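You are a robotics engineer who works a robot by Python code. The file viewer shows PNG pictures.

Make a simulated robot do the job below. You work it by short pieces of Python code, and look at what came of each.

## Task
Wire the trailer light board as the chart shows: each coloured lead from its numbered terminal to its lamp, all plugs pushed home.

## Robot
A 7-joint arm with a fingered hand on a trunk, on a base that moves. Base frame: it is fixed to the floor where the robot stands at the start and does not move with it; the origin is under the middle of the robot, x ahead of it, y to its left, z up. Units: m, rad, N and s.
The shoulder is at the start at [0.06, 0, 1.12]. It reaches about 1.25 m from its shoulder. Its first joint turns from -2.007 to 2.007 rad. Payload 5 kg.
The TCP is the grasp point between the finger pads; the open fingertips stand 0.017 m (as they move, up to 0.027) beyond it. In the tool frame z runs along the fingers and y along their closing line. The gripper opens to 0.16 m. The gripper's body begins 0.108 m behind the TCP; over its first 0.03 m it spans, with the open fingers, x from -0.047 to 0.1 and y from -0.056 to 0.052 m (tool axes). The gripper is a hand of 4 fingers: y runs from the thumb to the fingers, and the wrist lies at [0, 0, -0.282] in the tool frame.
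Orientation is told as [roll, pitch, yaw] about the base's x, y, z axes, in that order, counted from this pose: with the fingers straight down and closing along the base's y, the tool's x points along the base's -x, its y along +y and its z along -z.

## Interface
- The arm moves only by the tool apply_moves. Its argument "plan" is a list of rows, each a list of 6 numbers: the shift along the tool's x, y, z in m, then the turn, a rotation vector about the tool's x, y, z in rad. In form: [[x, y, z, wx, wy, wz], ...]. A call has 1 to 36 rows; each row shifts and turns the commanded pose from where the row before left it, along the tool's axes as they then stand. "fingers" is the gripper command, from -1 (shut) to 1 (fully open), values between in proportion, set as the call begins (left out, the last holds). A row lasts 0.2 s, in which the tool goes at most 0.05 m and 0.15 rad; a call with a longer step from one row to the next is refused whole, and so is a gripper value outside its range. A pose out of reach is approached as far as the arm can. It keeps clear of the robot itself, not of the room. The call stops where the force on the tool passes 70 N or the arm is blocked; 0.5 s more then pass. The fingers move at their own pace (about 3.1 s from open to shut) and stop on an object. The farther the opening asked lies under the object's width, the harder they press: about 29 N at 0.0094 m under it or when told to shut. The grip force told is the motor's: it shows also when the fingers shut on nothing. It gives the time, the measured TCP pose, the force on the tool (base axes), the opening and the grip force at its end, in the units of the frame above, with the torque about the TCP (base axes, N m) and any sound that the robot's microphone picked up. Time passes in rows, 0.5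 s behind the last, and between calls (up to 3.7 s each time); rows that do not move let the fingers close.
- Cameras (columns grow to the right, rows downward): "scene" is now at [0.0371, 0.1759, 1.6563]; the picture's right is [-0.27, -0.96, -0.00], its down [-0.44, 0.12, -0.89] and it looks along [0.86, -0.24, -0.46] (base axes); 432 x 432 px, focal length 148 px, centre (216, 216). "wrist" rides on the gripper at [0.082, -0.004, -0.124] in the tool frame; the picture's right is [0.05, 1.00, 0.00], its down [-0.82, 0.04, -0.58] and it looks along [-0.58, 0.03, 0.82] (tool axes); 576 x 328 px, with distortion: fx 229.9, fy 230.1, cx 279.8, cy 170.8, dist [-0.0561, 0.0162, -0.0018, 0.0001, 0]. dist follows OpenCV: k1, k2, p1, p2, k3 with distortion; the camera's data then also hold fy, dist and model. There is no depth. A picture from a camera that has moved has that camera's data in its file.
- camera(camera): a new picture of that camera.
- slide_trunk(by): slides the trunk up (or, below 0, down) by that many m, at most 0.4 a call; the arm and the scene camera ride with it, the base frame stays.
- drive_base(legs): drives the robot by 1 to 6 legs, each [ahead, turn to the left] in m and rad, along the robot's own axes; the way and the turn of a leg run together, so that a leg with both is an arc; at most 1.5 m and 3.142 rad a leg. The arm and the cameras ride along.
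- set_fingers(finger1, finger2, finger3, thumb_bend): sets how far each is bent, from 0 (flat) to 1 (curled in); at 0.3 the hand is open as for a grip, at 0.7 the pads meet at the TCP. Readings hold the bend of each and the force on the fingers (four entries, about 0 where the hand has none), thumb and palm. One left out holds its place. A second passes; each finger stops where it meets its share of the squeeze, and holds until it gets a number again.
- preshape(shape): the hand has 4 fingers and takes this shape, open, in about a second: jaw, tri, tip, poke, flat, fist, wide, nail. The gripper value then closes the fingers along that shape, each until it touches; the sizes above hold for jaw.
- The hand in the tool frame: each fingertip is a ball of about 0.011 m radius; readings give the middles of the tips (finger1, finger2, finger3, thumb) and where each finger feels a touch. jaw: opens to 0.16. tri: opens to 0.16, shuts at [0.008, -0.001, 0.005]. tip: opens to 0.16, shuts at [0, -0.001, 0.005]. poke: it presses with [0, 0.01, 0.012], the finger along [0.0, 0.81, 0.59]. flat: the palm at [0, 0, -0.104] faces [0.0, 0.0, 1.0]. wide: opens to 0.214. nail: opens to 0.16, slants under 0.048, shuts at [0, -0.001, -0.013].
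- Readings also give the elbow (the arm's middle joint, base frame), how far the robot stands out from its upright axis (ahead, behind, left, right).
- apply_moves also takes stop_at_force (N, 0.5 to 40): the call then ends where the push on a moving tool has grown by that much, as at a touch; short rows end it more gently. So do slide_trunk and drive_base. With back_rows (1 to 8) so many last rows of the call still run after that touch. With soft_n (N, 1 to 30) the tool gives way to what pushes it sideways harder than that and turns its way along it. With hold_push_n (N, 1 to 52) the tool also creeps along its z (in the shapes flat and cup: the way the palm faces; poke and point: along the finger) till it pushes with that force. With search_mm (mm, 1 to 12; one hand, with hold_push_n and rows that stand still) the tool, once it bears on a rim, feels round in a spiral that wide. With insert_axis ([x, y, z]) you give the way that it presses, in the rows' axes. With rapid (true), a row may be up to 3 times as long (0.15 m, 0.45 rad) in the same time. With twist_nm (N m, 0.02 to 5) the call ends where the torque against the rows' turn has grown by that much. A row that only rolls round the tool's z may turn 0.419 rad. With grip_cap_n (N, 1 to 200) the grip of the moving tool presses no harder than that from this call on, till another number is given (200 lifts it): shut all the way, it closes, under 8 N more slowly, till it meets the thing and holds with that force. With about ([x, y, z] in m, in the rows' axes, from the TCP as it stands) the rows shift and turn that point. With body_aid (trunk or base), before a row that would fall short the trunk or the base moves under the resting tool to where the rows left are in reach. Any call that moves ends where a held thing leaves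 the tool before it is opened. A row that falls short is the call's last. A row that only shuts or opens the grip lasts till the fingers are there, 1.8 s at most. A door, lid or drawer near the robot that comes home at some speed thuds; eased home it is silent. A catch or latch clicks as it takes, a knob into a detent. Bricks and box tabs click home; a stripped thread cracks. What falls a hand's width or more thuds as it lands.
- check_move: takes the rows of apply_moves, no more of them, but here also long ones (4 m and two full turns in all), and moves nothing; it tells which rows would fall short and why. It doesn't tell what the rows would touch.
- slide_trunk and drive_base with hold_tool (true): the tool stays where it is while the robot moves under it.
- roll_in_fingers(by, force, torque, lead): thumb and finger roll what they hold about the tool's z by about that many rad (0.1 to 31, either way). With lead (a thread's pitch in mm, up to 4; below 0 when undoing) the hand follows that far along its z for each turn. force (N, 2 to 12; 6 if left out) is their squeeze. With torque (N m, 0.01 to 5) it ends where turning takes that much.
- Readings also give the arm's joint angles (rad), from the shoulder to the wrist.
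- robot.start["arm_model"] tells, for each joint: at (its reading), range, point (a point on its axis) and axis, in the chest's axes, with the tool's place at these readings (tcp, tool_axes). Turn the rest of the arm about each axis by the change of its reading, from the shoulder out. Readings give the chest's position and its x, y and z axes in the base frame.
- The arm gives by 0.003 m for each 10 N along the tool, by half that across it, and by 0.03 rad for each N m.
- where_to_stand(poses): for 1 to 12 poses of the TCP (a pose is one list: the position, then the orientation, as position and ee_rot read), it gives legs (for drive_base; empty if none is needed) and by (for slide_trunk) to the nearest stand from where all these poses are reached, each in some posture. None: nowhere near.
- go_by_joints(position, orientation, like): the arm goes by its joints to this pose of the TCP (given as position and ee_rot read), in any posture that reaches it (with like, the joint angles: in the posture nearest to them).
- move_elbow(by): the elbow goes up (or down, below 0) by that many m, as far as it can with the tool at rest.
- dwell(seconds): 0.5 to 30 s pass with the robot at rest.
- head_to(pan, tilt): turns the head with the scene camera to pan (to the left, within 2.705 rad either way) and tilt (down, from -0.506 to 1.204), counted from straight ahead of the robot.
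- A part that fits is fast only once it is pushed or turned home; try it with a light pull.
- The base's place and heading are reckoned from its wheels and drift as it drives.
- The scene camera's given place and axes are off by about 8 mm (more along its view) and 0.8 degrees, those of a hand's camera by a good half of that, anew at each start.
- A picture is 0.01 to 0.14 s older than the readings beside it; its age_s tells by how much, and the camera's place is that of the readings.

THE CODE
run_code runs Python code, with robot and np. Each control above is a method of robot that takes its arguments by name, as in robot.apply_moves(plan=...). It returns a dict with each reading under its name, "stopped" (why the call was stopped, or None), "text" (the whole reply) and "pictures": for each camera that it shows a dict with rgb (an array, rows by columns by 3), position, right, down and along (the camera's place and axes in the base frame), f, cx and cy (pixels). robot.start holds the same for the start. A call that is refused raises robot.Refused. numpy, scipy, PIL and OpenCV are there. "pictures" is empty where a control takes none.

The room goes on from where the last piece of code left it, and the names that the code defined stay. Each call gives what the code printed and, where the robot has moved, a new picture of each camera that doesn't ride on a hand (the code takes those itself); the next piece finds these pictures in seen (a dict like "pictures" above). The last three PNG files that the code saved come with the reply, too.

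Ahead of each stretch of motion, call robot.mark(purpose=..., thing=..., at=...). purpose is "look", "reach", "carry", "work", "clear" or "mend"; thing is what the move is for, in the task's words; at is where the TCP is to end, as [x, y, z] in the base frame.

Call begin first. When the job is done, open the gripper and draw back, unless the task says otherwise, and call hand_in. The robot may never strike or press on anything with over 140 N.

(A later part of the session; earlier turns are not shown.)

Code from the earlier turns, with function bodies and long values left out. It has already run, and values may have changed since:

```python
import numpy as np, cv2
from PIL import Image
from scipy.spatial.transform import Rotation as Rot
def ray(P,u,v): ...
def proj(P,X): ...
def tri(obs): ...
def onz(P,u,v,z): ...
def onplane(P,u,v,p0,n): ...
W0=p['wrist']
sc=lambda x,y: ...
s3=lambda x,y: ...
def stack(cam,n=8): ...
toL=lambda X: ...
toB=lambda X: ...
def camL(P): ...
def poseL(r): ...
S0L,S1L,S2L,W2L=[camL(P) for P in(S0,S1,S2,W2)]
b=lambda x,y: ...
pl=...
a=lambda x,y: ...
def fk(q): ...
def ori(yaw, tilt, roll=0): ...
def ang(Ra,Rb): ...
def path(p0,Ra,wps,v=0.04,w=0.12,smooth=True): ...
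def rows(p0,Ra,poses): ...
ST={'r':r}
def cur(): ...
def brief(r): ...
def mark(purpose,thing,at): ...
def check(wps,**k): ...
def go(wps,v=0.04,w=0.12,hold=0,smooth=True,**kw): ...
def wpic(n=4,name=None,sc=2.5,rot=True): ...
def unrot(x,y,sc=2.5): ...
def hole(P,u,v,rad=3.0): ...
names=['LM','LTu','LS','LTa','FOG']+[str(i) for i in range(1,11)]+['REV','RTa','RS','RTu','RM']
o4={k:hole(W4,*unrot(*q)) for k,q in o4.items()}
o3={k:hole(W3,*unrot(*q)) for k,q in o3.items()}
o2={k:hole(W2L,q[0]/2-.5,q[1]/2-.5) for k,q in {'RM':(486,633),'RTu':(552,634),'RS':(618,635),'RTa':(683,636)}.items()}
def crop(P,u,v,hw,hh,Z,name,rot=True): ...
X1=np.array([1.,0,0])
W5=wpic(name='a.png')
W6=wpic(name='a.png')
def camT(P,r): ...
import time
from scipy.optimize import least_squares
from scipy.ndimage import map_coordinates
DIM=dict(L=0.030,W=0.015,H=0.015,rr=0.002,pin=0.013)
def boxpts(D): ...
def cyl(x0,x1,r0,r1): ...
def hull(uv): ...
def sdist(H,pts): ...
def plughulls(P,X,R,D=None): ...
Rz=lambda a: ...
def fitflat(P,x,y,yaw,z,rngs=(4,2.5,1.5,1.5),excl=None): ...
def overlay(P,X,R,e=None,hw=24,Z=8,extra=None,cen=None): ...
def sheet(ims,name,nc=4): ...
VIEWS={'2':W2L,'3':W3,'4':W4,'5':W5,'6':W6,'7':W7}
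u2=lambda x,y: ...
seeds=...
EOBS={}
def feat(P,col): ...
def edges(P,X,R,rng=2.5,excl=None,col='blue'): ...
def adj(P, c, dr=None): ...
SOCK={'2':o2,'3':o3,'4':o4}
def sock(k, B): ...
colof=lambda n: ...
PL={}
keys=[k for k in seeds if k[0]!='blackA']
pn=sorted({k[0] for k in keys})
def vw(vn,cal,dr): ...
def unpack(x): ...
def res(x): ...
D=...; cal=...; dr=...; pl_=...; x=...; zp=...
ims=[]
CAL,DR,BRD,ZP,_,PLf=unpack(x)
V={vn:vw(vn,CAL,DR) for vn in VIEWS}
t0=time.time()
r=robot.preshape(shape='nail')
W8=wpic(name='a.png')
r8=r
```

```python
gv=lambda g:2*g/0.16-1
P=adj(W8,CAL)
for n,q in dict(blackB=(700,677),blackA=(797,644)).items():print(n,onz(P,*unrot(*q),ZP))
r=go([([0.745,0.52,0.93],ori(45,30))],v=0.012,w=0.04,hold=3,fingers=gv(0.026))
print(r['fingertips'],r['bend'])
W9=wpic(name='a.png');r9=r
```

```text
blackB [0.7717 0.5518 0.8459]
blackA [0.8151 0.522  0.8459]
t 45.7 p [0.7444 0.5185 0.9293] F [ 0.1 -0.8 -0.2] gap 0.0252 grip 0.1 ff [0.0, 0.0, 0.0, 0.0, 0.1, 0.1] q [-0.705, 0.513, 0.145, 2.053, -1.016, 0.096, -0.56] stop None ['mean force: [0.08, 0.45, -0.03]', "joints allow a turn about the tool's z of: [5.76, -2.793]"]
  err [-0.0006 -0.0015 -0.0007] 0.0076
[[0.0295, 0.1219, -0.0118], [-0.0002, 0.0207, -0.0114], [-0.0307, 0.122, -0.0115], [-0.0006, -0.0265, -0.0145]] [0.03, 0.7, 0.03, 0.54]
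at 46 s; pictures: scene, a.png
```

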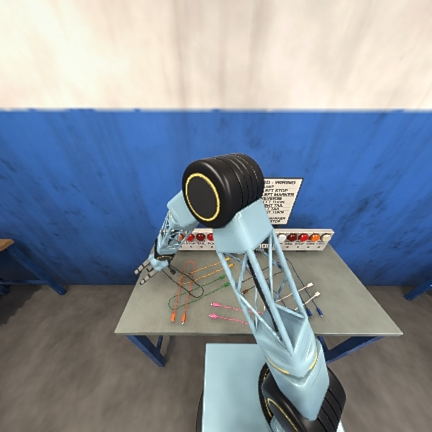

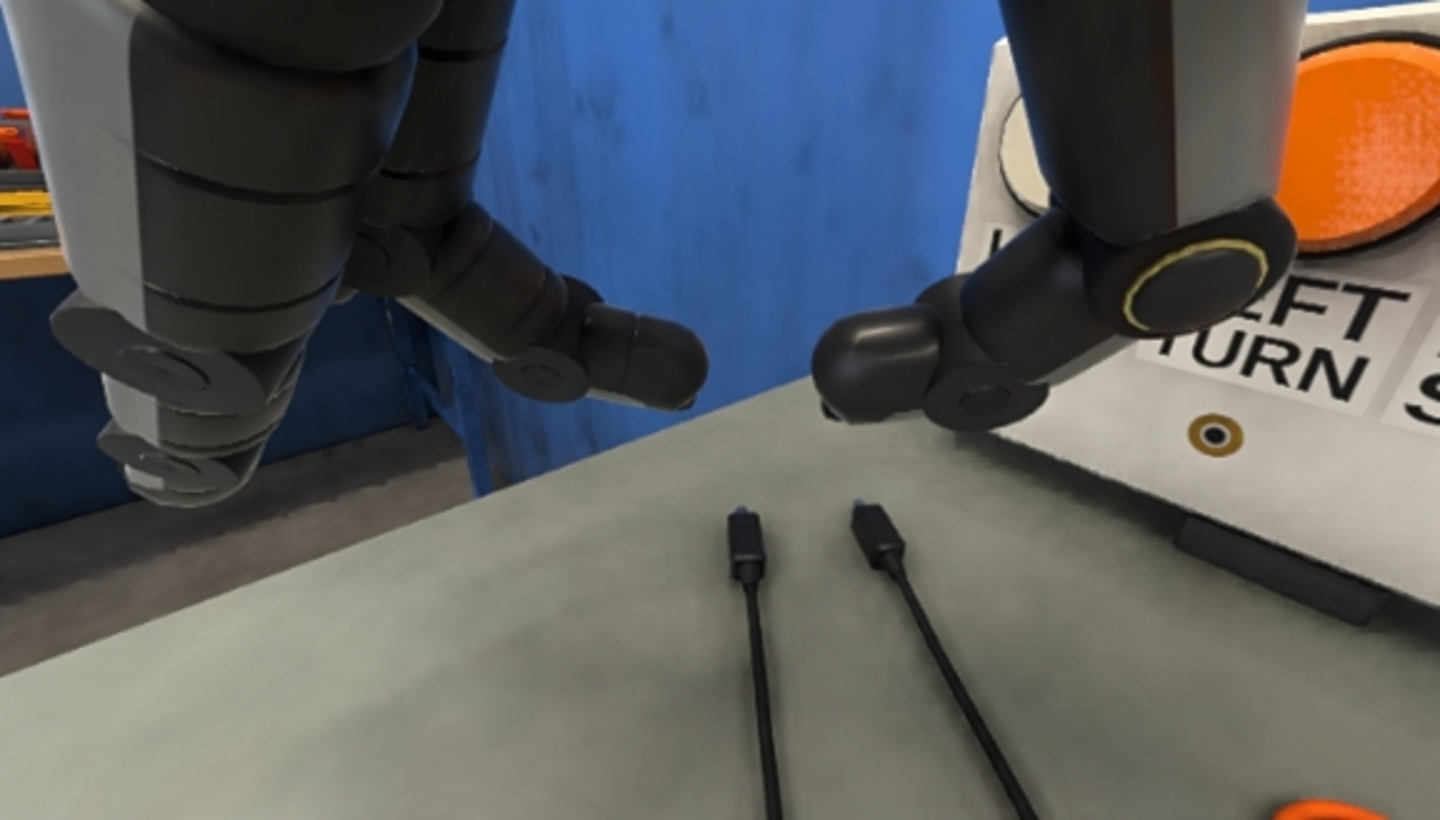

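```python
def ring(P,Xc,rad,rngs=(4,2,1.5),excl=None,full=False):
    t=np.linspace(0,2*np.pi,64,endpoint=False);c=proj(P,Xc)[0];im=P['rgb'].astype(float);f=im[...,0]-im[...,2]
    base=proj(P,Xc+rad*np.c_[0*t,np.cos(t),np.sin(t)])-c
    T=np.roll(base,-1,0)-np.roll(base,1,0);N=np.c_[T[:,1],-T[:,0]];N/=np.linalg.norm(N,axis=1)[:,None];N*=np.sign((N*base).sum(1))[:,None]
    v=np.array([0,0,1.]);n=0;rms=9
    for rg in rngs:
        pts=c+v[:2]+v[2]*base;o=np.arange(-rg-1.5,rg+1.51,.25);S=pts[:,None]+N[:,None]*o[None,:,None]
        Vv=map_coordinates(f,[S[...,1],S[...,0]],order=1,mode='nearest');g=Vv[:,:-4]-Vv[:,4:];og=o[2:-2]
        j=np.where(np.abs(og)<=rg,g,-1).argmax(1);gm=g[np.arange(64),j]
        ok=(gm>max(6,0.35*np.percentile(gm,75)))&(pts[:,0]>3)&(pts[:,0]<572)&(pts[:,1]>3)&(pts[:,1]<324)
        if excl is not None: ok&=~excl(pts+1.5*N)
        if ok.sum()<14:return None
        w_=np.clip(g-0.5*gm[:,None],0,None)*(np.abs(og[None]-og[j][:,None])<=1.01);off=(w_*og).sum(1)/(w_.sum(1)+1e-9)
        e=pts+N*off[:,None]
        s=least_squares(lambda q:np.r_[((e-(c+q[:2]+q[2]*base))*N).sum(1)[ok],(q[2]-1)*(20 if excl is not None else 1)],v,loss='soft_l1',f_scale=.3);v=s.x;n=ok.sum();rms=np.sqrt(np.mean(s.fun**2))
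    return (c+v[:2],v[2]*rad,n,rms) if full else c+v[:2]
VIEWS['8']=W8;VIEWS['9']=W9
def vw(vn,cal,dr):return adj(VIEWS[vn],cal,dr if vn in('2','3','4') else None)
SOCK['8']={k:hole(W8,*unrot(*q)) for k,q in {'LM':(888,492),'LTu':(1014,532),'LS':(1166,581),'LTa':(1358,642)}.items()}
SOCK['9']={'LTu':hole(W9,*unrot(1216,435))}
for vn in SOCK:
    P=vw(vn,CAL,DR)
    for k,uv in list(SOCK[vn].items()):
        Xc=onplane(P,*uv,sock(k,BRD),X1);o=ring(P,Xc,0.0095 if k.isdigit() else 0.0075,(2,1.5),full=True)
        if o is not None:
            if vn in'5689' or k in('5','RS'):print(vn,k,(o[0]-uv).round(2),o[1:],(o[0]-proj(P,sock(k,BRD))[0]).round(1))
            SOCK[vn][k]=o[0]
seeds['blackB','8']=((700,677),);seeds['blackA','8']=((797,644),);seeds['blackB','9']=((746,545),);seeds['blackA','9']=((878,537),)
fa=crop(W9,*unrot(760,365),60,30,12,'a.png')
CT=camT(W9,r9);print([(1440-2.5*(u+.5),820-2.5*(v+.5)) for u,v in proj(CT,r9['fingertips'])])
fb=crop(W9,*unrot(1216,435),20,20,20,'b.png')
```

```text
2 RS [-0.02  0.1 ] (np.float64(0.00903813043494177), np.int64(64), np.float64(0.1294911616387737)) [-0.1 -0.1]
3 5 [-0.04 -0.12] (np.float64(0.010232675542995997), np.int64(64), np.float64(0.17583496297049434)) [-0.   0.1]
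3 RS [0.08 0.19] (np.float64(0.009046022558543391), np.int64(64), np.float64(0.2233502809155144)) [-0.3  0.3]
4 5 [-0.06 -0.01] (np.float64(0.010085238861515192), np.int64(64), np.float64(0.08403214505730792)) [ 0.1 -0. ]
4 RS [0.02 0.3 ] (np.float64(0.009252638649254488), np.int64(64), np.float64(0.1343584967532293)) [ 0.2 -0.1]
5 LTa [0.07 0.28] (np.float64(0.008412006914491727), np.int64(64), np.float64(0.2065554917647781)) [-0.   0.7]
5 FOG [-0.24  0.31] (np.float64(0.008412224574290961), np.int64(64), np.float64(0.1840987606025488)) [-0.2  0.4]
6 LTu [0.59 0.45] (np.float64(0.008381991381665116), np.int64(41), np.float64(0.23068432955130405)) [0.5 0.6]
6 LS [0.29 0.44] (np.float64(0.00827684209659383), np.int64(40), np.float64(0.30246092919320344)) [0.3 0.2]
8 LM [-0.05  0.03] (np.float64(0.008585306722253952), np.int64(64), np.float64(0.12525918471036218)) [-0.4 -1.4]
8 LTu [-0.05  0.01] (np.float64(0.00850599701582217), np.int64(64), np.float64(0.1628686385616182)) [-0.8 -1.6]
8 LS [-0.56  0.15] (np.float64(0.008253620576377695), np.int64(64), np.float64(0.2208083272265555)) [-1.5 -2. ]
8 LTa [-1.37 -0.17] (np.float64(0.008243654307190146), np.int64(64), np.float64(0.21227165185320304)) [-3.  -2.9]
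9 LTu [-0.82  0.83] (np.float64(0.008274693500781251), np.int64(64), np.float64(0.09741207696549488)) [-3. -1.]
[(np.float64(194.93610091606), np.float64(472.5020837140442)), (np.float64(652.9301816954297), np.float64(385.0562134109372)), (np.float64(319.2842172936221), np.float64(285.01127001972816)), (np.float64(849.1742752380444), np.float64(384.33787700555393))]
at 46 s; pictures: a.png, b.png
```

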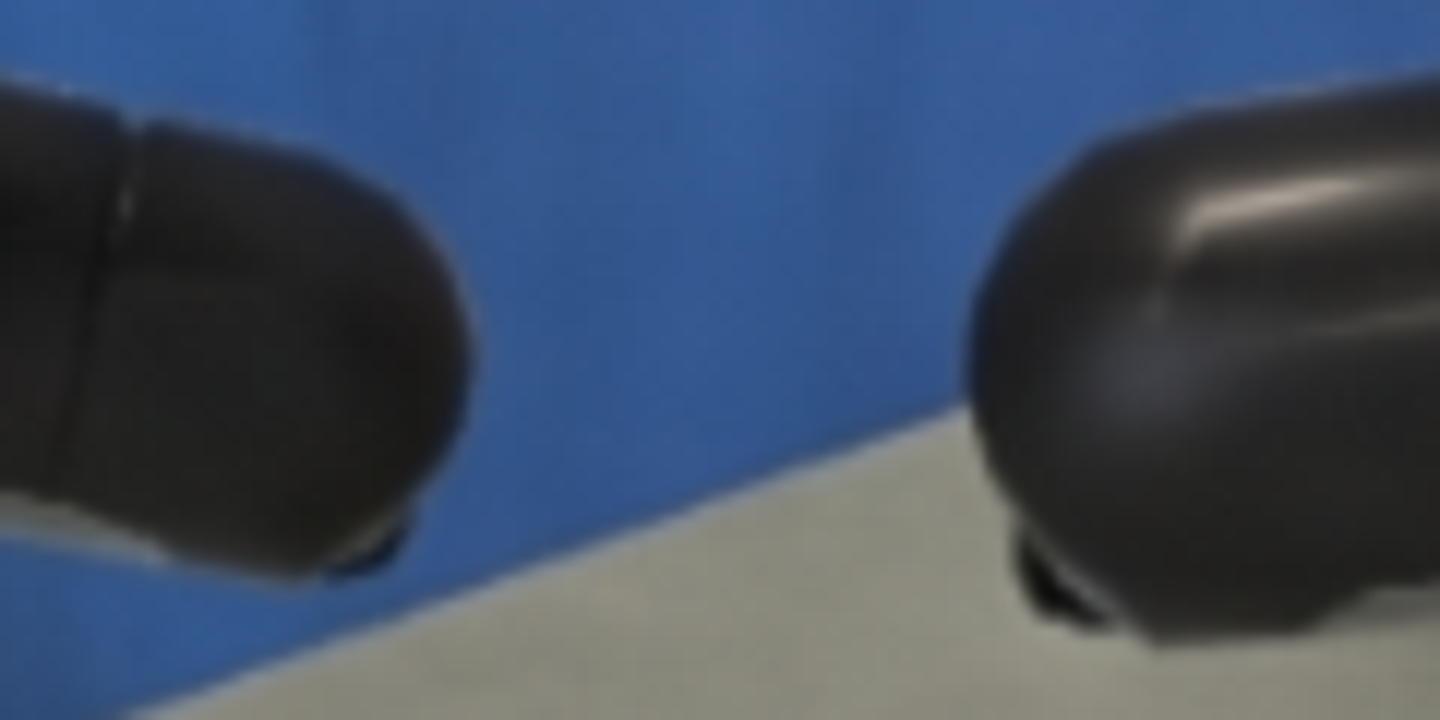

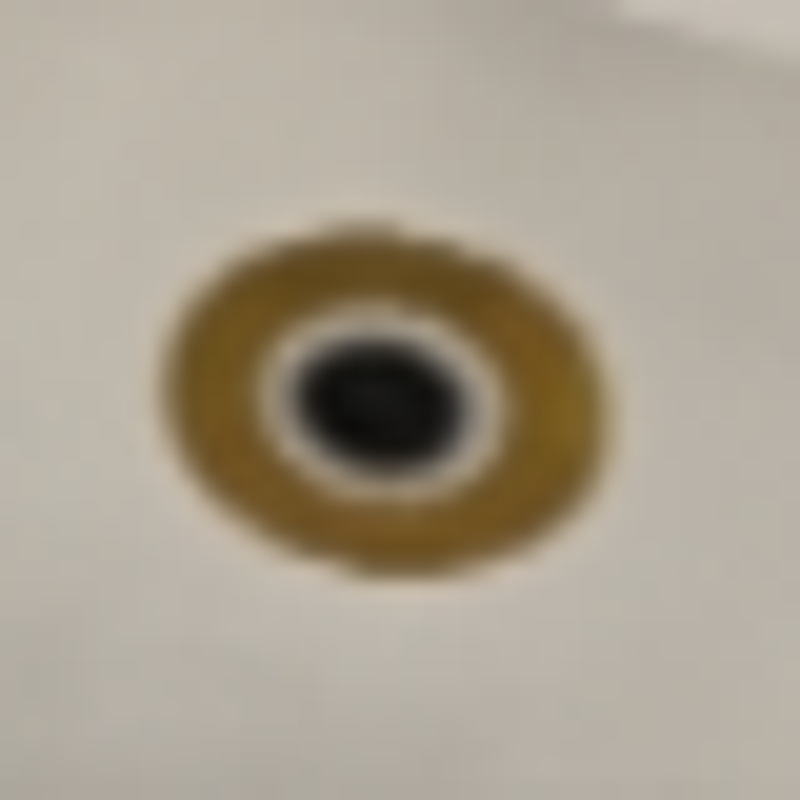

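```python
MNT=[]
def addm(P,r_):
    C=camT(P,r_);MNT.append((C['position'],np.stack([C['right'],C['down'],C['along']],1)))
addm(camL(W0),robot.start);addm(W8,r8);addm(W9,r9)
MNT.append((np.array([0.0817,-0.0031,-0.1227]),np.array([[0.0521,0.9986,0.0006],[-0.8158,0.043,-0.5767],[-0.576,0.0296,0.8169]]).T))
MP=np.array([0.082,-0.004,-0.124]);MR=Rot.from_matrix(np.array([m[1] for m in MNT])).mean().as_matrix()
print([m[0] for m in MNT],MR.T)
def CTn():
    Q={k:W9[k] for k in('f','fy','cx','cy','dist')};Q['position']=MP.copy();Q['right'],Q['down'],Q['along']=MR.T;return Q
def toolpose(P):
    R_=np.stack([P['right'],P['down'],P['along']],1)@MR.T;return P['position']-R_@MP,R_
TIPOBS=[(np.array([-0.0002,0.0207,-0.0114]),np.array(fa(245,360))),(np.array([-0.0003,-0.0265,-0.0145]),np.array(fa(1215,370)))]
for k in[('blackB','8'),('blackA','8'),('blackB','9'),('blackA','9')]:
    P=vw(k[1],CAL,DR);X=onz(P,*unrot(*seeds[k][0]),ZP)
    v=np.r_[X[:2],np.radians(48)]
    for rg in(3,2,1.5):
        e=edges(P,np.r_[v[:2],ZP],Rz(v[2]),rg,None,'black')
        v=least_squares(lambda q:sdist(plughulls(P,np.r_[q[:2],ZP],Rz(q[2]))[0],e),v,x_scale=[.001,.001,.05],loss='soft_l1',f_scale=.4).x
    EOBS[k]=e;PL[k[0]]=v;print(k,v)
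keys=list(EOBS.keys());keys=[k for k in keys if k not in(('blackA','3'),('blackA','4'))]
def bundle(sp=0.0007,sr=0.0015,nfev=15):
    global CAL,DR,BRD,ZP,VN
    pn=sorted({k[0] for k in keys});vs=list(VIEWS);n0=20+3*len(pn)
    def res(x):
        cal,dr,B,zp=x[:6],x[6:9],x[9:16],x[16];D=dict(DIM,L=x[17],W=x[18],H=x[19]);bp=boxpts(D)
        V={vn:vw(vn,cal+x[n0+6*i:n0+6*i+6],dr) for i,vn in enumerate(vs)};out=[]
        for n,vn in keys:
            i=pn.index(n);q=x[20+3*i:23+3*i];out.append(0.3*sdist(hull(proj(V[vn],bp@Rz(q[2]).T+[q[0],q[1],zp])),EOBS[n,vn]))
        for vn,o in SOCK.items():
            for k,uv in o.items():out.append(proj(V[vn],sock(k,B))[0]-uv)
        C=adj(CTn(),cal)
        for X,uv in TIPOBS:out.append(0.25*(proj(C,X)[0]-uv))
        out+=[cal[:3]/0.004*0.25,cal[3:]/0.008*0.25,dr/[0.004,0.003,0.005]*0.25,(x[n0:].reshape(-1,6)/([sp]*3+[sr]*3)).ravel()*0.25]
        return np.concatenate(out)
    x=np.r_[CAL,DR,BRD,ZP,DIM['L'],DIM['W'],DIM['H'],np.concatenate([PL[n] for n in pn]),np.zeros(6*len(vs))]
    s=least_squares(res,x,loss='soft_l1',f_scale=0.4,x_scale=0.002,max_nfev=nfev);x=s.x
    CAL,DR,BRD,ZP=x[:6],x[6:9],x[9:16],x[16];DIM.update(L=x[17],W=x[18],H=x[19])
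    for i,n in enumerate(pn):PL[n]=x[20+3*i:23+3*i].copy()
    VN=dict(zip(vs,x[n0:].reshape(-1,6)))
    print('cost',s.cost,'CAL',CAL,'DR',DR,'\nBRD',BRD,'ZP',ZP,DIM)
    print([(proj(adj(CTn(),CAL),X)[0]-uv).round(1) for X,uv in TIPOBS])
    for k in VN:print(k,(VN[k]*1000).round(1))
bundle()
print(PL['blackA'],PL['blackB'])
sheet([overlay(vw(vn,CAL+VN[vn],DR),np.r_[PL[n][:2],ZP],Rz(PL[n][2]),EOBS[n,vn],hw=24,Z=8) for n,vn in keys if 'black' in n],'a.png')
```

```text
[array([ 0.0822, -0.0037, -0.1261]), array([ 0.0818, -0.0051, -0.1239]), array([ 0.0807, -0.0045, -0.1247]), array([ 0.0817, -0.0031, -0.1227])] [[ 0.051   0.9987  0.0005]
 [-0.8156  0.042  -0.577 ]
 [-0.5763  0.029   0.8167]]
('blackB', '8') [0.7714 0.5519 0.9099]
('blackA', '8') [0.8139 0.522  1.0046]
('blackB', '9') [0.7717 0.5517 0.9149]
('blackA', '9') [0.8142 0.5212 1.032 ]
cost 9.587888404741335 CAL [ 0.0028 -0.0024  0.0021  0.0035 -0.0006  0.0024] DR [-0.0012  0.0007 -0.002 ] 
BRD [ 0.9072  0.0076  0.8961  0.0028  0.0216  0.2198 -0.0001] ZP 0.8493982765039272 {'L': np.float64(0.026166236969081935), 'W': np.float64(0.012297074192806727), 'H': np.float64(0.010768450947332546), 'rr': 0.002, 'pin': 0.013}
[array([-1.5, -0.9]), array([-0.5,  0.2])]
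2 [ 0.4  1.3  0.2 -0.  -0.7 -0.6]
3 [-0.3 -0.5 -0.6  0.8 -0.2  0.5]
4 [-0.1 -0.  -0.1  0.1 -0.6  0.2]
5 [ 0.3 -0.  -0.2  0.2  0.4  0.2]
6 [ 0.1  0.6  0.1 -1.1  0.2  0.1]
7 [ 0.3  0.4  0.4 -1.3  1.8 -0.1]
8 [ 0.2 -0.2 -0.2  0.2 -0.1 -0.7]
9 [ 0.5 -0.7  0.4  0.7  0.5  0.5]
[0.8154 0.5181 1.0224] [0.773  0.5477 0.9122]
at 46 s; pictures: a.png
```

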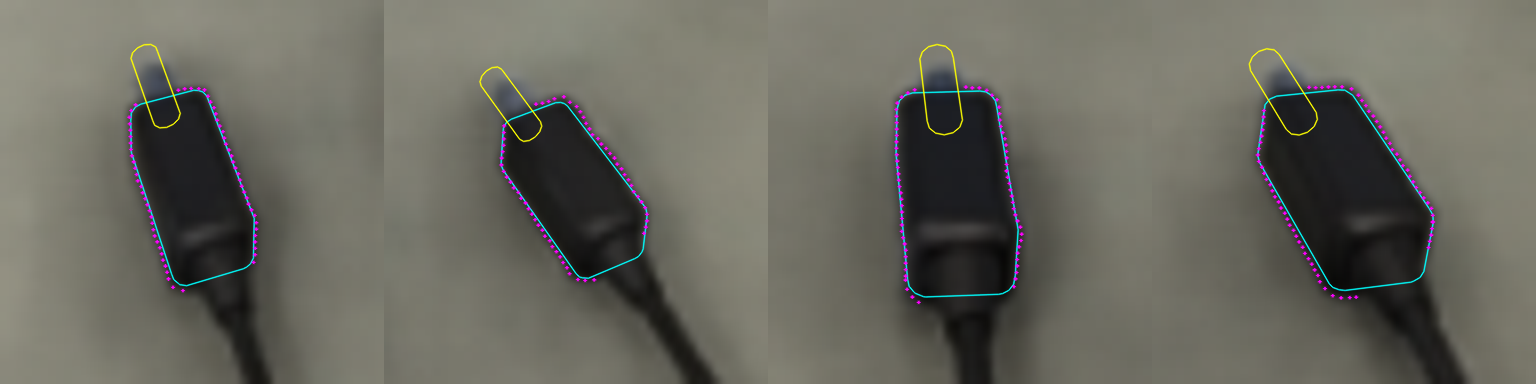

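```python
DIM.update(L=0.026,W=0.0126,H=0.0115,pin=0.010);ZT=0.8436;ZP=ZT+DIM['H']/2
PP=np.array([0,-0.001,0.005]);TH=46;RO=5;BACK=0.0065
def grasp_pose(q,h,ro=RO,th=TH,back=BACK):
    R_=ori(np.degrees(q[2]),th,ro);c=np.array([q[0]-back*np.cos(q[2]),q[1]-back*np.sin(q[2]),ZT+0.012+h])
    return c-R_@PP,R_
r=robot.preshape(shape='tip');ST['r']=r;brief(r)
g=grasp_pose(PL['blackB'],0.025)
r=go([g],v=0.007,w=0.03,hold=2,fingers=gv(0.026));print(r['fingertips'],r['bend'])
W10=wpic(name='a.png');r10=r;addm(W10,r)
print(toolpose(W10)[0],cur()[0])
```

```text
t 46.6 p [0.7444 0.5185 0.9293] F [-0.  -0.8  0. ] gap 0.1599 grip 0.0 ff [0.1, 0.1, 0.0, 0.0, 0.1, 0.0] q [-0.705, 0.513, 0.145, 2.053, -1.016, 0.096, -0.56] stop None []
t 49.7 p [0.7665 0.5414 0.886 ] F [-0.5 -0.3 -0.1] gap 0.0271 grip 0.1 ff [0.1, 0.0, 0.0, 0.1, 0.0, 0.1] q [-1.127, 0.7, -0.454, 2.121, -0.686, -0.588, -0.789] stop None ['mean force: [0.28, -0.2, -0.35]', "joints allow a turn about the tool's z of: [6.283, -3.316]"]
  err [0.0002 0.0013 0.0019] 0.0054
[[0.0297, 0.1227, -0.0134], [-0.0002, 0.0214, 0.006], [-0.0303, 0.1223, -0.013], [0.0006, -0.0265, 0.004]] [0.02, 0.65, 0.02, 0.63]
[0.7671 0.541  0.8851] [0.7665 0.5414 0.886 ]
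at 50 s; pictures: scene, a.png
```

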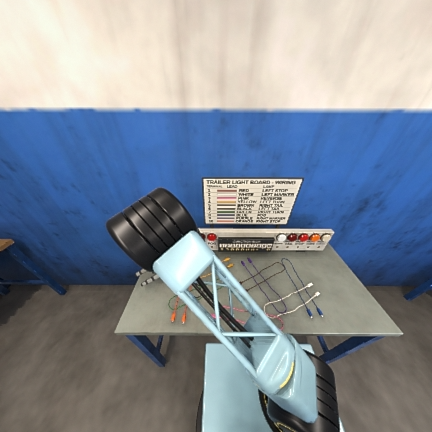

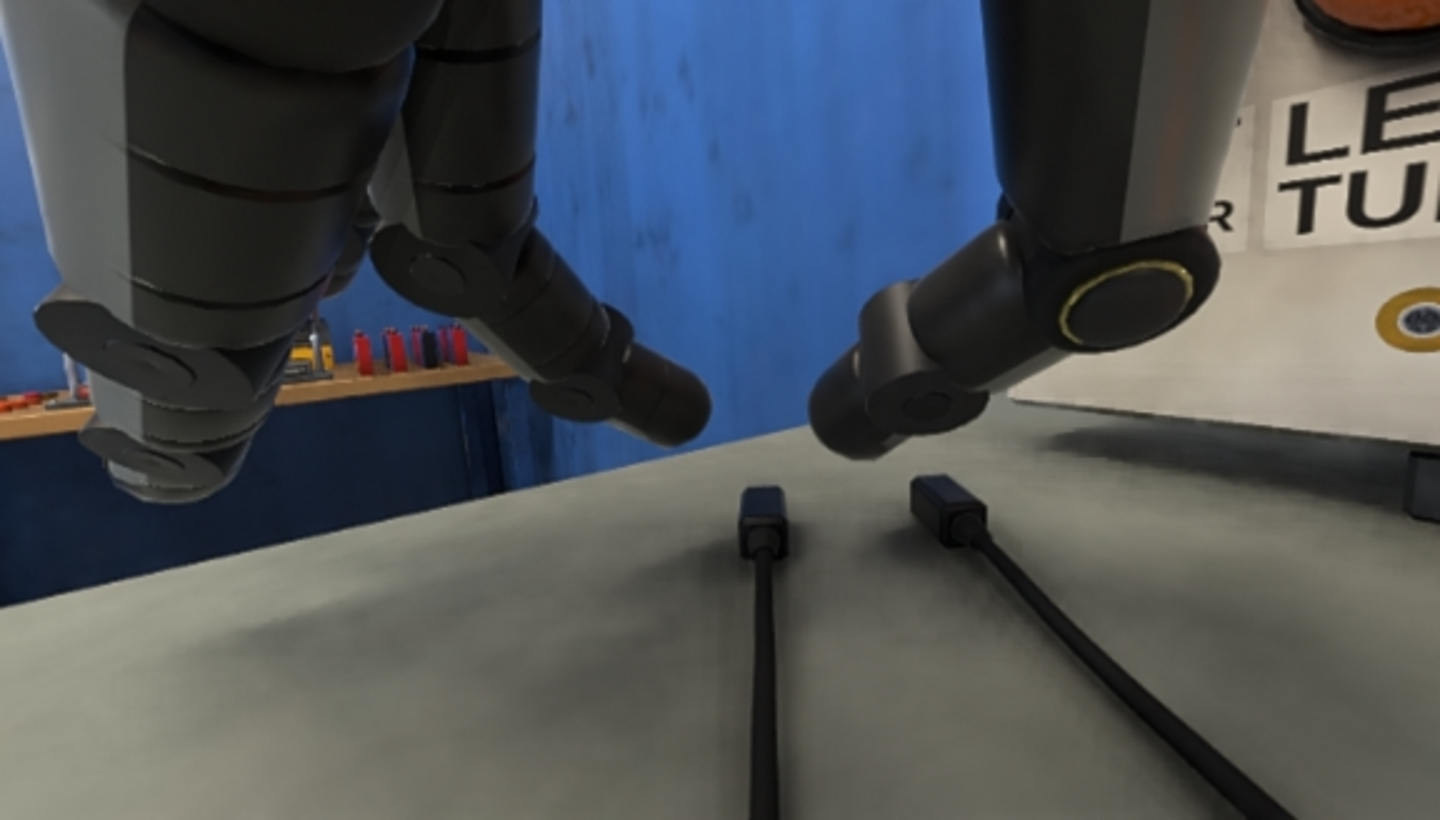

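```python
def fit4(P,q,z,col,rngs=(5,3,2,1.5),excl=None,free_z=False):
    v=np.r_[q[0],q[1],q[2],z]
    for rg in rngs:
        e=edges(P,np.r_[v[:2],v[3]],Rz(v[2]),rg,excl,col)
        s=least_squares(lambda q_:np.r_[0.3*sdist(plughulls(P,np.r_[q_[:2],q_[3]],Rz(q_[2]))[0],e),(q_[3]-z)/0.001*0.3,(q_[:2]-q[:2])/(0.002 if free_z else 0.01)*0.3],v,x_scale=[.001,.001,.05,.001],loss='soft_l1',f_scale=.3);v=s.x
    return v,e
P=adj(W10,CAL);ims=[]
for n in('blackB','blackA'):
    v,e=fit4(P,PL[n],ZP,'black',free_z=True);print(n,v,PL[n],np.degrees(v[2]));ims.append(overlay(P,np.r_[v[:2],v[3]],Rz(v[2]),e,hw=28,Z=10))
    if n=='blackB':vB=v
sheet(ims,'a.png')
print('plug in tool',toolpose(W10)[1].T@(np.r_[vB[:2],vB[3]]-toolpose(W10)[0]))
```

```text
blackB [0.7724 0.545  0.8993 0.8496] [0.773  0.5477 0.9122] 51.52563383886067
blackA [0.8131 0.5151 0.9908 0.8501] [0.8154 0.5181 1.0224] 56.76874849699081
plug in tool [ 0.0208 -0.0049  0.0291]
at 50 s; pictures: a.png
```

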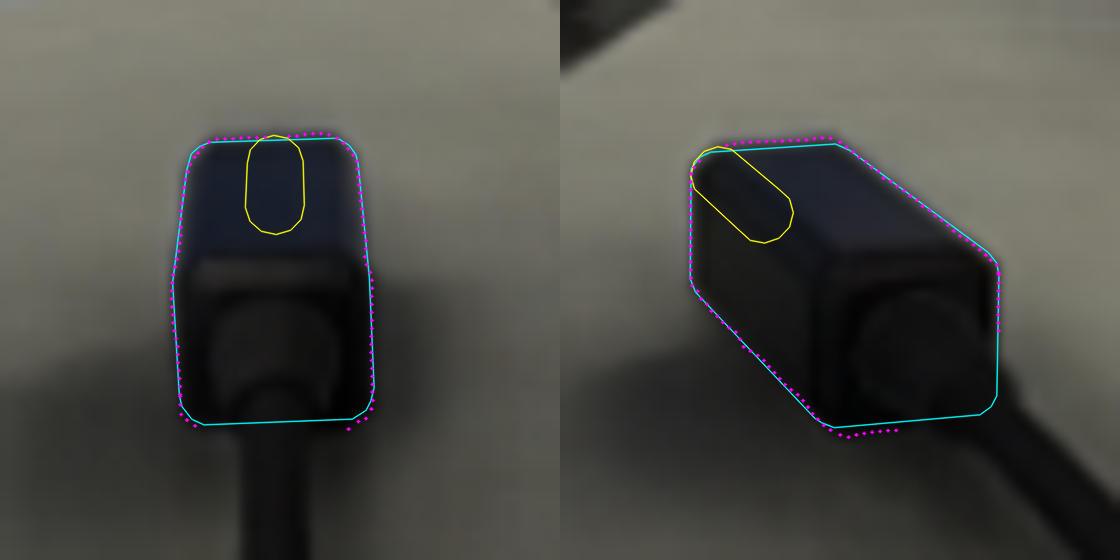

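```python
def blend(ps,ws):
    ws=np.array(ws,float)/sum(ws)
    return sum(w*p_[0] for w,p_ in zip(ws,ps)),Rot.from_matrix(np.array([p_[1] for p_ in ps])).mean(ws).as_matrix()
def campose():
    return toolpose(camL(robot.camera(camera='wrist')['pictures']['wrist']))
ST['est']=blend([poseL(ST['r']),toolpose(W10)],[1,1]);LOG=[]
def cur(): return ST['est']
def note(r,pred=None,wp=1):
    ST['r']=r;ms=[poseL(r),campose()]
    LOG.append((r,pred,ms))
    ST['est']=blend(ms+([pred] if pred is not None else []),[1,1]+([wp] if pred is not None else []))
def go(wps,v=0.04,w=0.12,hold=0,smooth=True,quiet=False,**kw):
    p0,Ra=cur();pl=rows(p0,Ra,path(p0,Ra,wps,v,w,smooth))+[[0.]*6]*hold
    while pl:
        r=robot.apply_moves(plan=pl[:36],**kw);pl=pl[36:]
        if r['stopped']:break
    free=not r['stopped'] and not any(k in kw for k in('hold_push_n','soft_n')) and np.linalg.norm(poseL(r)[0]-wps[-1][0])<0.004
    note(r,wps[-1] if free else None,3 if np.linalg.norm(wps[-1][0]-p0)<0.08 else 1)
    if not quiet:
        brief(r);p1,R1=cur();print('  est',p1,'err',(poseL(r)[0]-wps[-1][0]).round(4),round(ang(poseL(r)[1],wps[-1][1]),4))
    return r
PL['blackB']=np.array([0.7737,0.5467,np.radians(52)])
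g1=grasp_pose(PL['blackB'],0.008);g0=grasp_pose(PL['blackB'],-0.005)
r=go([g1,g0],v=0.003,w=0.03,smooth=False,stop_at_force=3)
print(r['text'])
p_,R_=cur();print('tips z',[(p_+R_@np.array(t))[2].round(4) for t in r['fingertips']])
W11=wpic(name='a.png')
```

```text
t 52.2 p [0.7672 0.5377 0.8605] F [ 0.2 -0.2  0.7] gap 0.0266 grip 0.1 ff [0.0, 0.1, 0.1, 0.1, 1.1, 0.0] q [-1.127, 0.75, -0.456, 2.119, -0.646, -0.63, -0.817] stop stopped in row 10: the force on the tool changed by as much as was asked; the commanded pose now lies on the row's line, as far along as the tool got ['touch: [-, -, -, [0.0077, -0.0278, 0.018]]', "joints allow a turn about the tool's z of: [6.283, -3.316]", "stopped in row 10: the force on the tool changed by as much as was asked; the commanded pose now lies on the row's line, as far along as the tool got"]
  est [0.7675 0.5384 0.8606] err [ 0.0003 -0.0014  0.0064] 0.0039
t: 52.2
position: [0.7042, -0.0513, 0.8605]
ee_rot: [0.13, -0.797, 1.887]
force: [0.3, 0.1, 0.7]
moment: [0.05, -0.06, -0.01]
finger_gap: 0.0266
grasp_force: 0.1
shape: tip
bend: [0.02, 0.64, 0.02, 0.63]
finger forces: [0.0, 0.1, 0.1, 0.1, 1.1, 0.0]
fingertips: [[0.0297, 0.1227, -0.0134], [0.0001, 0.0225, 0.0056], [-0.0303, 0.1223, -0.013], [-0.0002, -0.0244, 0.0034]]
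touch: [-, -, -, [0.0077, -0.0278, 0.018]]
joint angles: [-1.127, 0.75, -0.456, 2.119, -0.646, -0.63, -0.817]
elbow: [0.7304, -0.4447, 1.4629]
joints allow a turn about the tool's z of: [6.283, -3.316]
trunk travel left (down, up): [-0.475, 0.515]
robot x, y, heading: [0.9041, -0.8083, 1.074]
stands out: [0.622, 0.31, 0.637, 0.35]
chest position: [0.9035, -0.8089, 1.1199]
chest axes: [[0.4794, 0.8776, 0.0], [-0.8776, 0.4794, -0.0001], [-0.0001, 0.0001, 1.0]]
head pan, tilt: [0.0, 0.621]
stopped in row 10: the force on the tool changed by as much as was asked; the commanded pose now lies on the row's line, as far along as the tool got
tips z [np.float64(0.8597), np.float64(0.8587), np.float64(0.9024), np.float64(0.8562)]
at 52 s; pictures: scene, a.png
```

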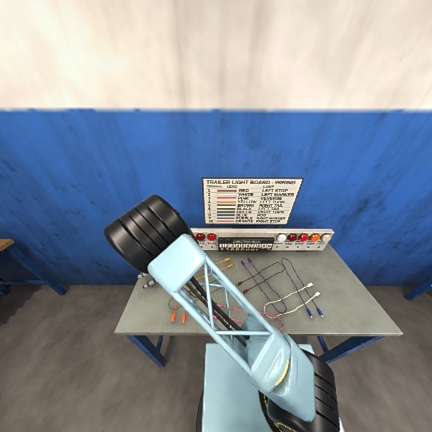

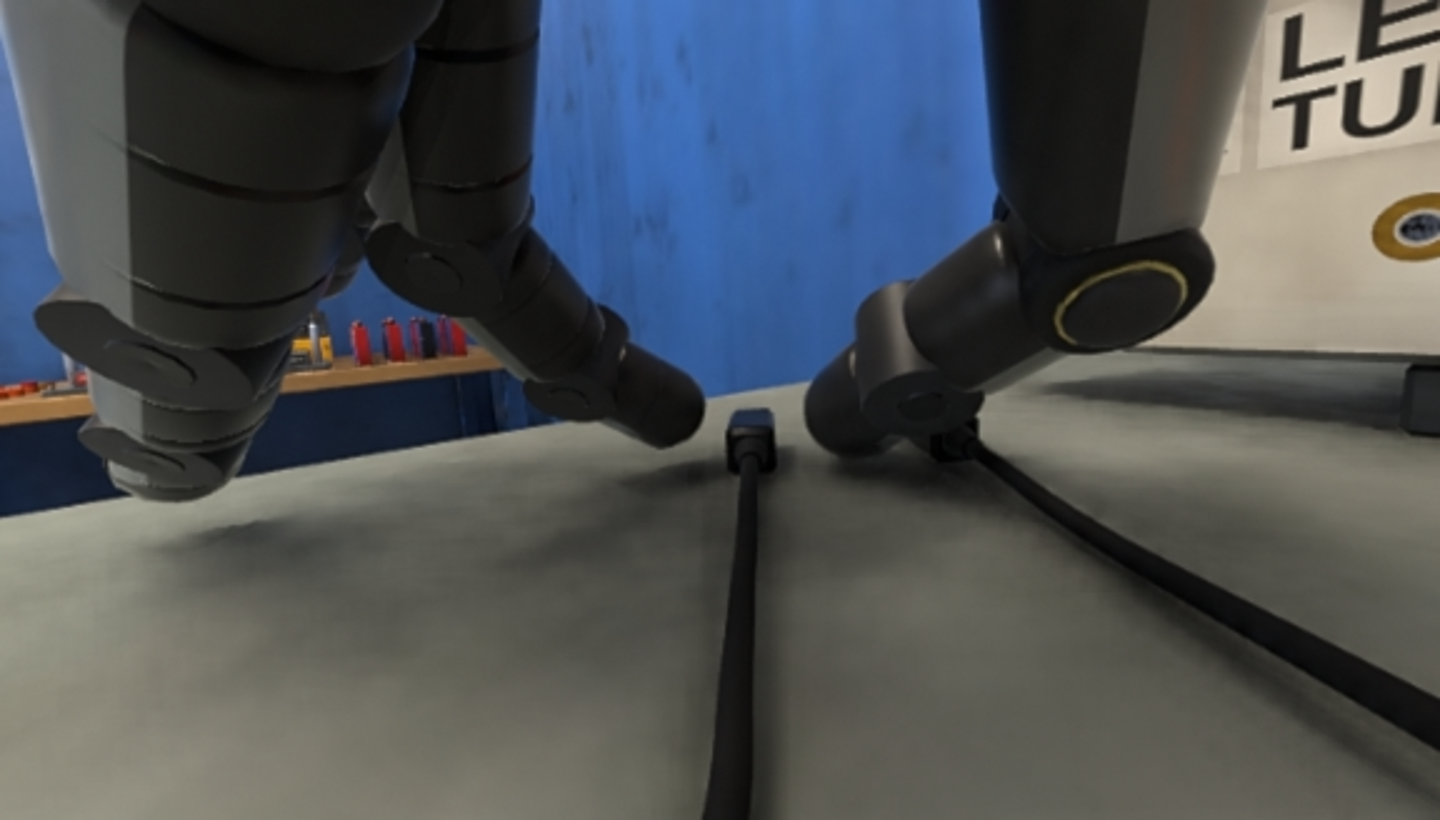

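```python
fa=crop(W11,*unrot(760,420),50,28,14,'a.png')
im=np.array(Image.open('a.png')).astype(float);Image.fromarray((255*(im/255)**0.6).astype(np.uint8)).save('a.png')
print(p_+R_@np.array([0.0077,-0.0278,0.018]))
P=adj(W11,CAL)
print([(1440-2.5*(u+.5),820-2.5*(v+.5)) for u,v in proj(adj(CTn(),CAL),r['fingertips']+[[0.0077,-0.0278,0.018]])])
```

```text
[0.7927 0.5284 0.8401]
[(np.float64(190.7144376251797), np.float64(453.30774070872747)), (np.float64(664.7722338673861), np.float64(407.0564058401573)), (np.float64(319.53877327922874), np.float64(266.0480933506959)), (np.float64(844.0690676864676), np.float64(408.7114566521142)), (np.float64(850.1625296690786), np.float64(462.9852441366121))]
at 52 s; pictures: a.png
```

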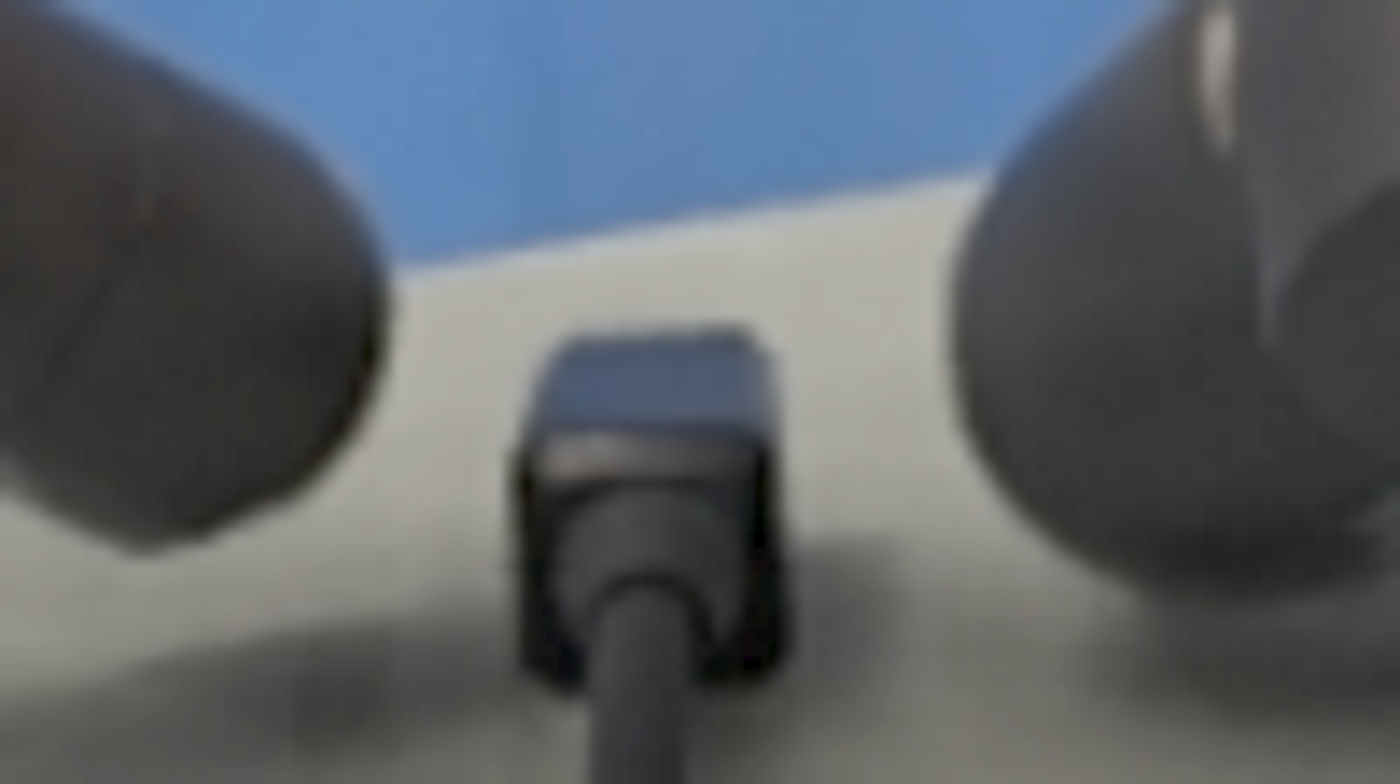

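```python
p_,R_=cur();R1=ori(52,46,3.5);c=p_+R_@PP+[0,0,-0.0022]
r=go([(c-R1@PP,R1)],v=0.002,w=0.02,hold=1,smooth=False)
print(r['fingertips'],r.get('touch'))
r=go([cur()],hold=3,fingers=-1,grip_cap_n=14)
print(r['fingertips'],r.get('touch'))
def zoomtip(name='a.png',g=0.7,hw=50,hh=32,Z=13,n=4):
    P=wpic(n)
    f=crop(P,*unrot(760,420),hw,hh,Z,name)
    im=np.array(Image.open(name)).astype(float);Image.fromarray((255*(im/255)**g).astype(np.uint8)).save(name);return P
W12=zoomtip()
```

```text
t 53.2 p [0.7662 0.5394 0.8598] F [-0.8  0.4  4.5] gap 0.0255 grip 0.0 ff [0.0, 0.0, 0.1, 0.0, 3.7, 0.0] q [-1.164, 0.757, -0.482, 2.122, -0.6, -0.621, -0.857] stop None ['touch: [-, -, -, [0.0066, -0.0292, 0.0185]]', "joints allow a turn about the tool's z of: [6.283, -3.316]"]
  est [0.7671 0.5387 0.859 ] err [-0.0012  0.0009  0.0014] 0.0083
[[0.0297, 0.1227, -0.0134], [0.0001, 0.0225, 0.0056], [-0.0303, 0.1223, -0.013], [0.0002, -0.027, 0.0036]] [None, None, None, [0.0066, -0.0292, 0.0185]]
t 55.5 p [0.7659 0.5389 0.8606] F [-1.6  0.3  3.9] gap 0.0084 grip 14.3 ff [3.5, 9.9, 0.1, 0.0, 11.2, 0.1] q [-1.15, 0.754, -0.469, 2.122, -0.62, -0.623, -0.84] stop None ['mean force: [0.03, -0.1, 2.98]', 'touch: [[0.0363, 0.1097, 0.0021], [0.0022, 0.0064, 0.0076], -, [0.0021, -0.0062, 0.006]]', "joints allow a turn about the tool's z of: [6.283, -3.316]"]
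  est [0.7668 0.5389 0.8595] err [-0.0012  0.0001  0.0016] 0.0106
[[0.0297, 0.1106, -0.0043], [0.0008, 0.0135, 0.0064], [-0.0299, 0.0984, 0.003], [-0.0001, -0.016, 0.0045]] [[0.0363, 0.1097, 0.0021], [0.0022, 0.0064, 0.0076], None, [0.0021, -0.0062, 0.006]]
at 56 s; pictures: scene, a.png
```

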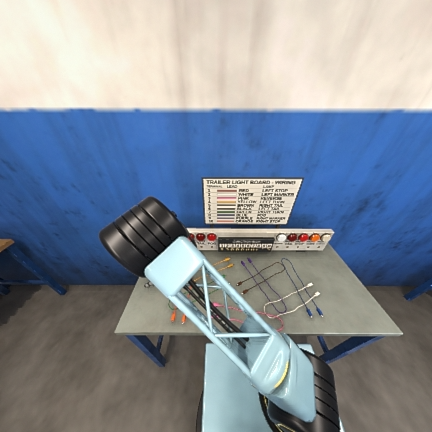

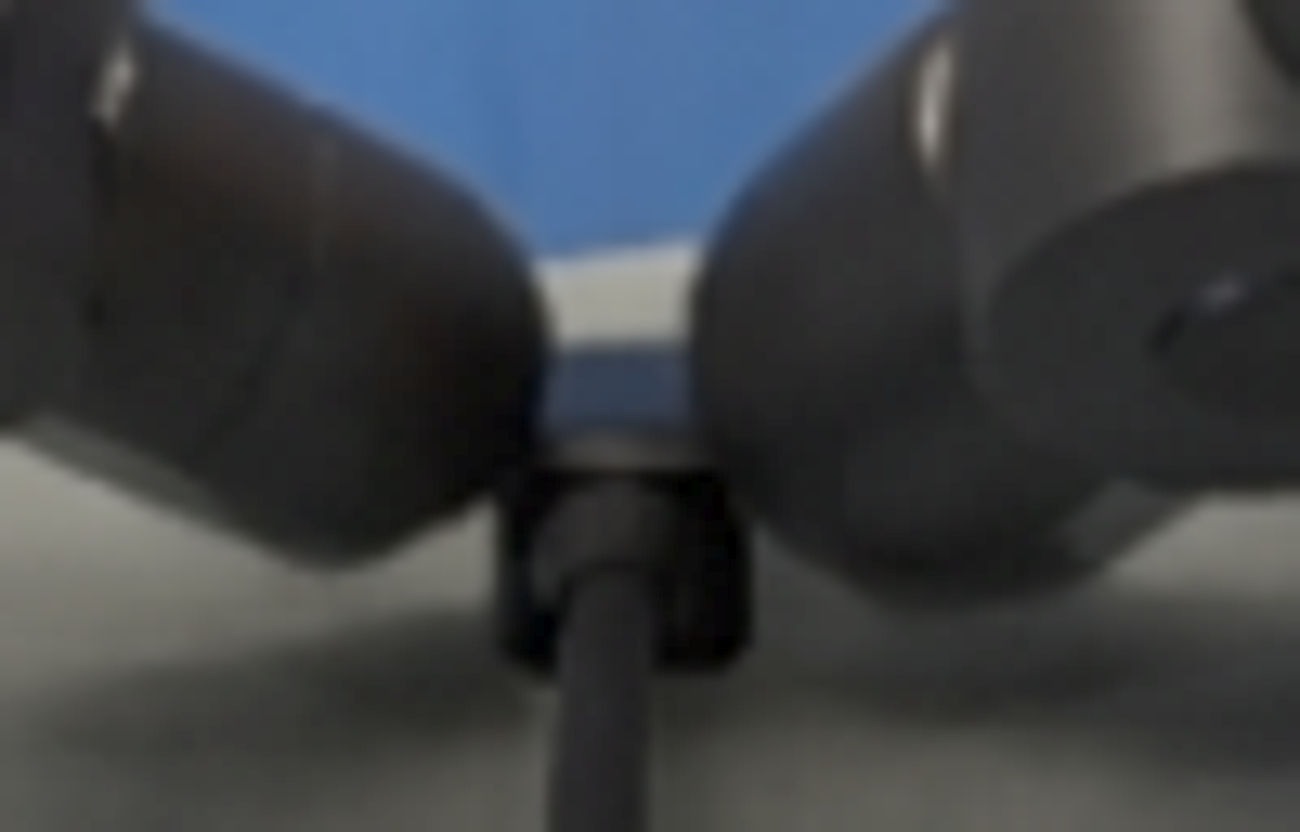

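```python
print(r['bend'])
r=robot.set_fingers(finger1=0,finger3=0);note(r,cur(),3);brief(r);print(r['fingertips'],r['bend'],r['shape'])
mark('carry','black lead',sock('LTa',BRD)-[0.03,0,0])
p_,R_=cur()
r=go([(p_+[0,0,0.03],R_)],v=0.008)
print(r['fingertips'],r['bend'])
W13=zoomtip()
Image.fromarray(W13['rgb']).resize((1440,820),Image.BICUBIC).rotate(180).save('b.png')
```

```text
[0.14, 0.69, 0.24, 0.68]
t 56.5 p [0.7661 0.5382 0.8599] F [-0.7  0.1  3.2] gap 0.1303 grip 11.7 ff [0.0, 12.4, 0.0, 0.0, 11.2, 0.0] q [-1.159, 0.756, -0.476, 2.122, -0.607, -0.623, -0.852] stop None ['mean force: [-0.73, -0.71, 2.85]', 'touch: [-, [0.002, 0.0077, 0.0079], -, [0.0025, -0.0062, 0.0062]]']
[[0.0304, 0.1251, -0.0152], [0.0, 0.0144, 0.0059], [-0.03, 0.1172, -0.0091], [-0.0001, -0.016, 0.0045]] [0.01, 0.69, 0.09, 0.68] fingers
t 58.1 p [0.7675 0.5385 0.8892] F [-1.2  0.5  1. ] gap 0.1261 grip 7.5 ff [0.1, 8.0, 0.0, 0.1, 7.4, 0.0] q [-1.152, 0.693, -0.469, 2.129, -0.651, -0.572, -0.831] stop None ['touch: [-, [0.0036, 0.0058, 0.0153], -, [0.003, -0.004, 0.0078]]', "joints allow a turn about the tool's z of: [6.283, -3.316]"]
  est [0.7671 0.539  0.8894] err [ 0.0008 -0.0005 -0.0004] 0.0044
[[0.0298, 0.125, -0.0158], [-0.0003, 0.009, 0.0054], [-0.0299, 0.1251, -0.0144], [-0.0003, -0.0119, 0.0026]] [0.01, 0.71, 0.0, 0.69]
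at 58 s; pictures: scene, a.png, b.png
```

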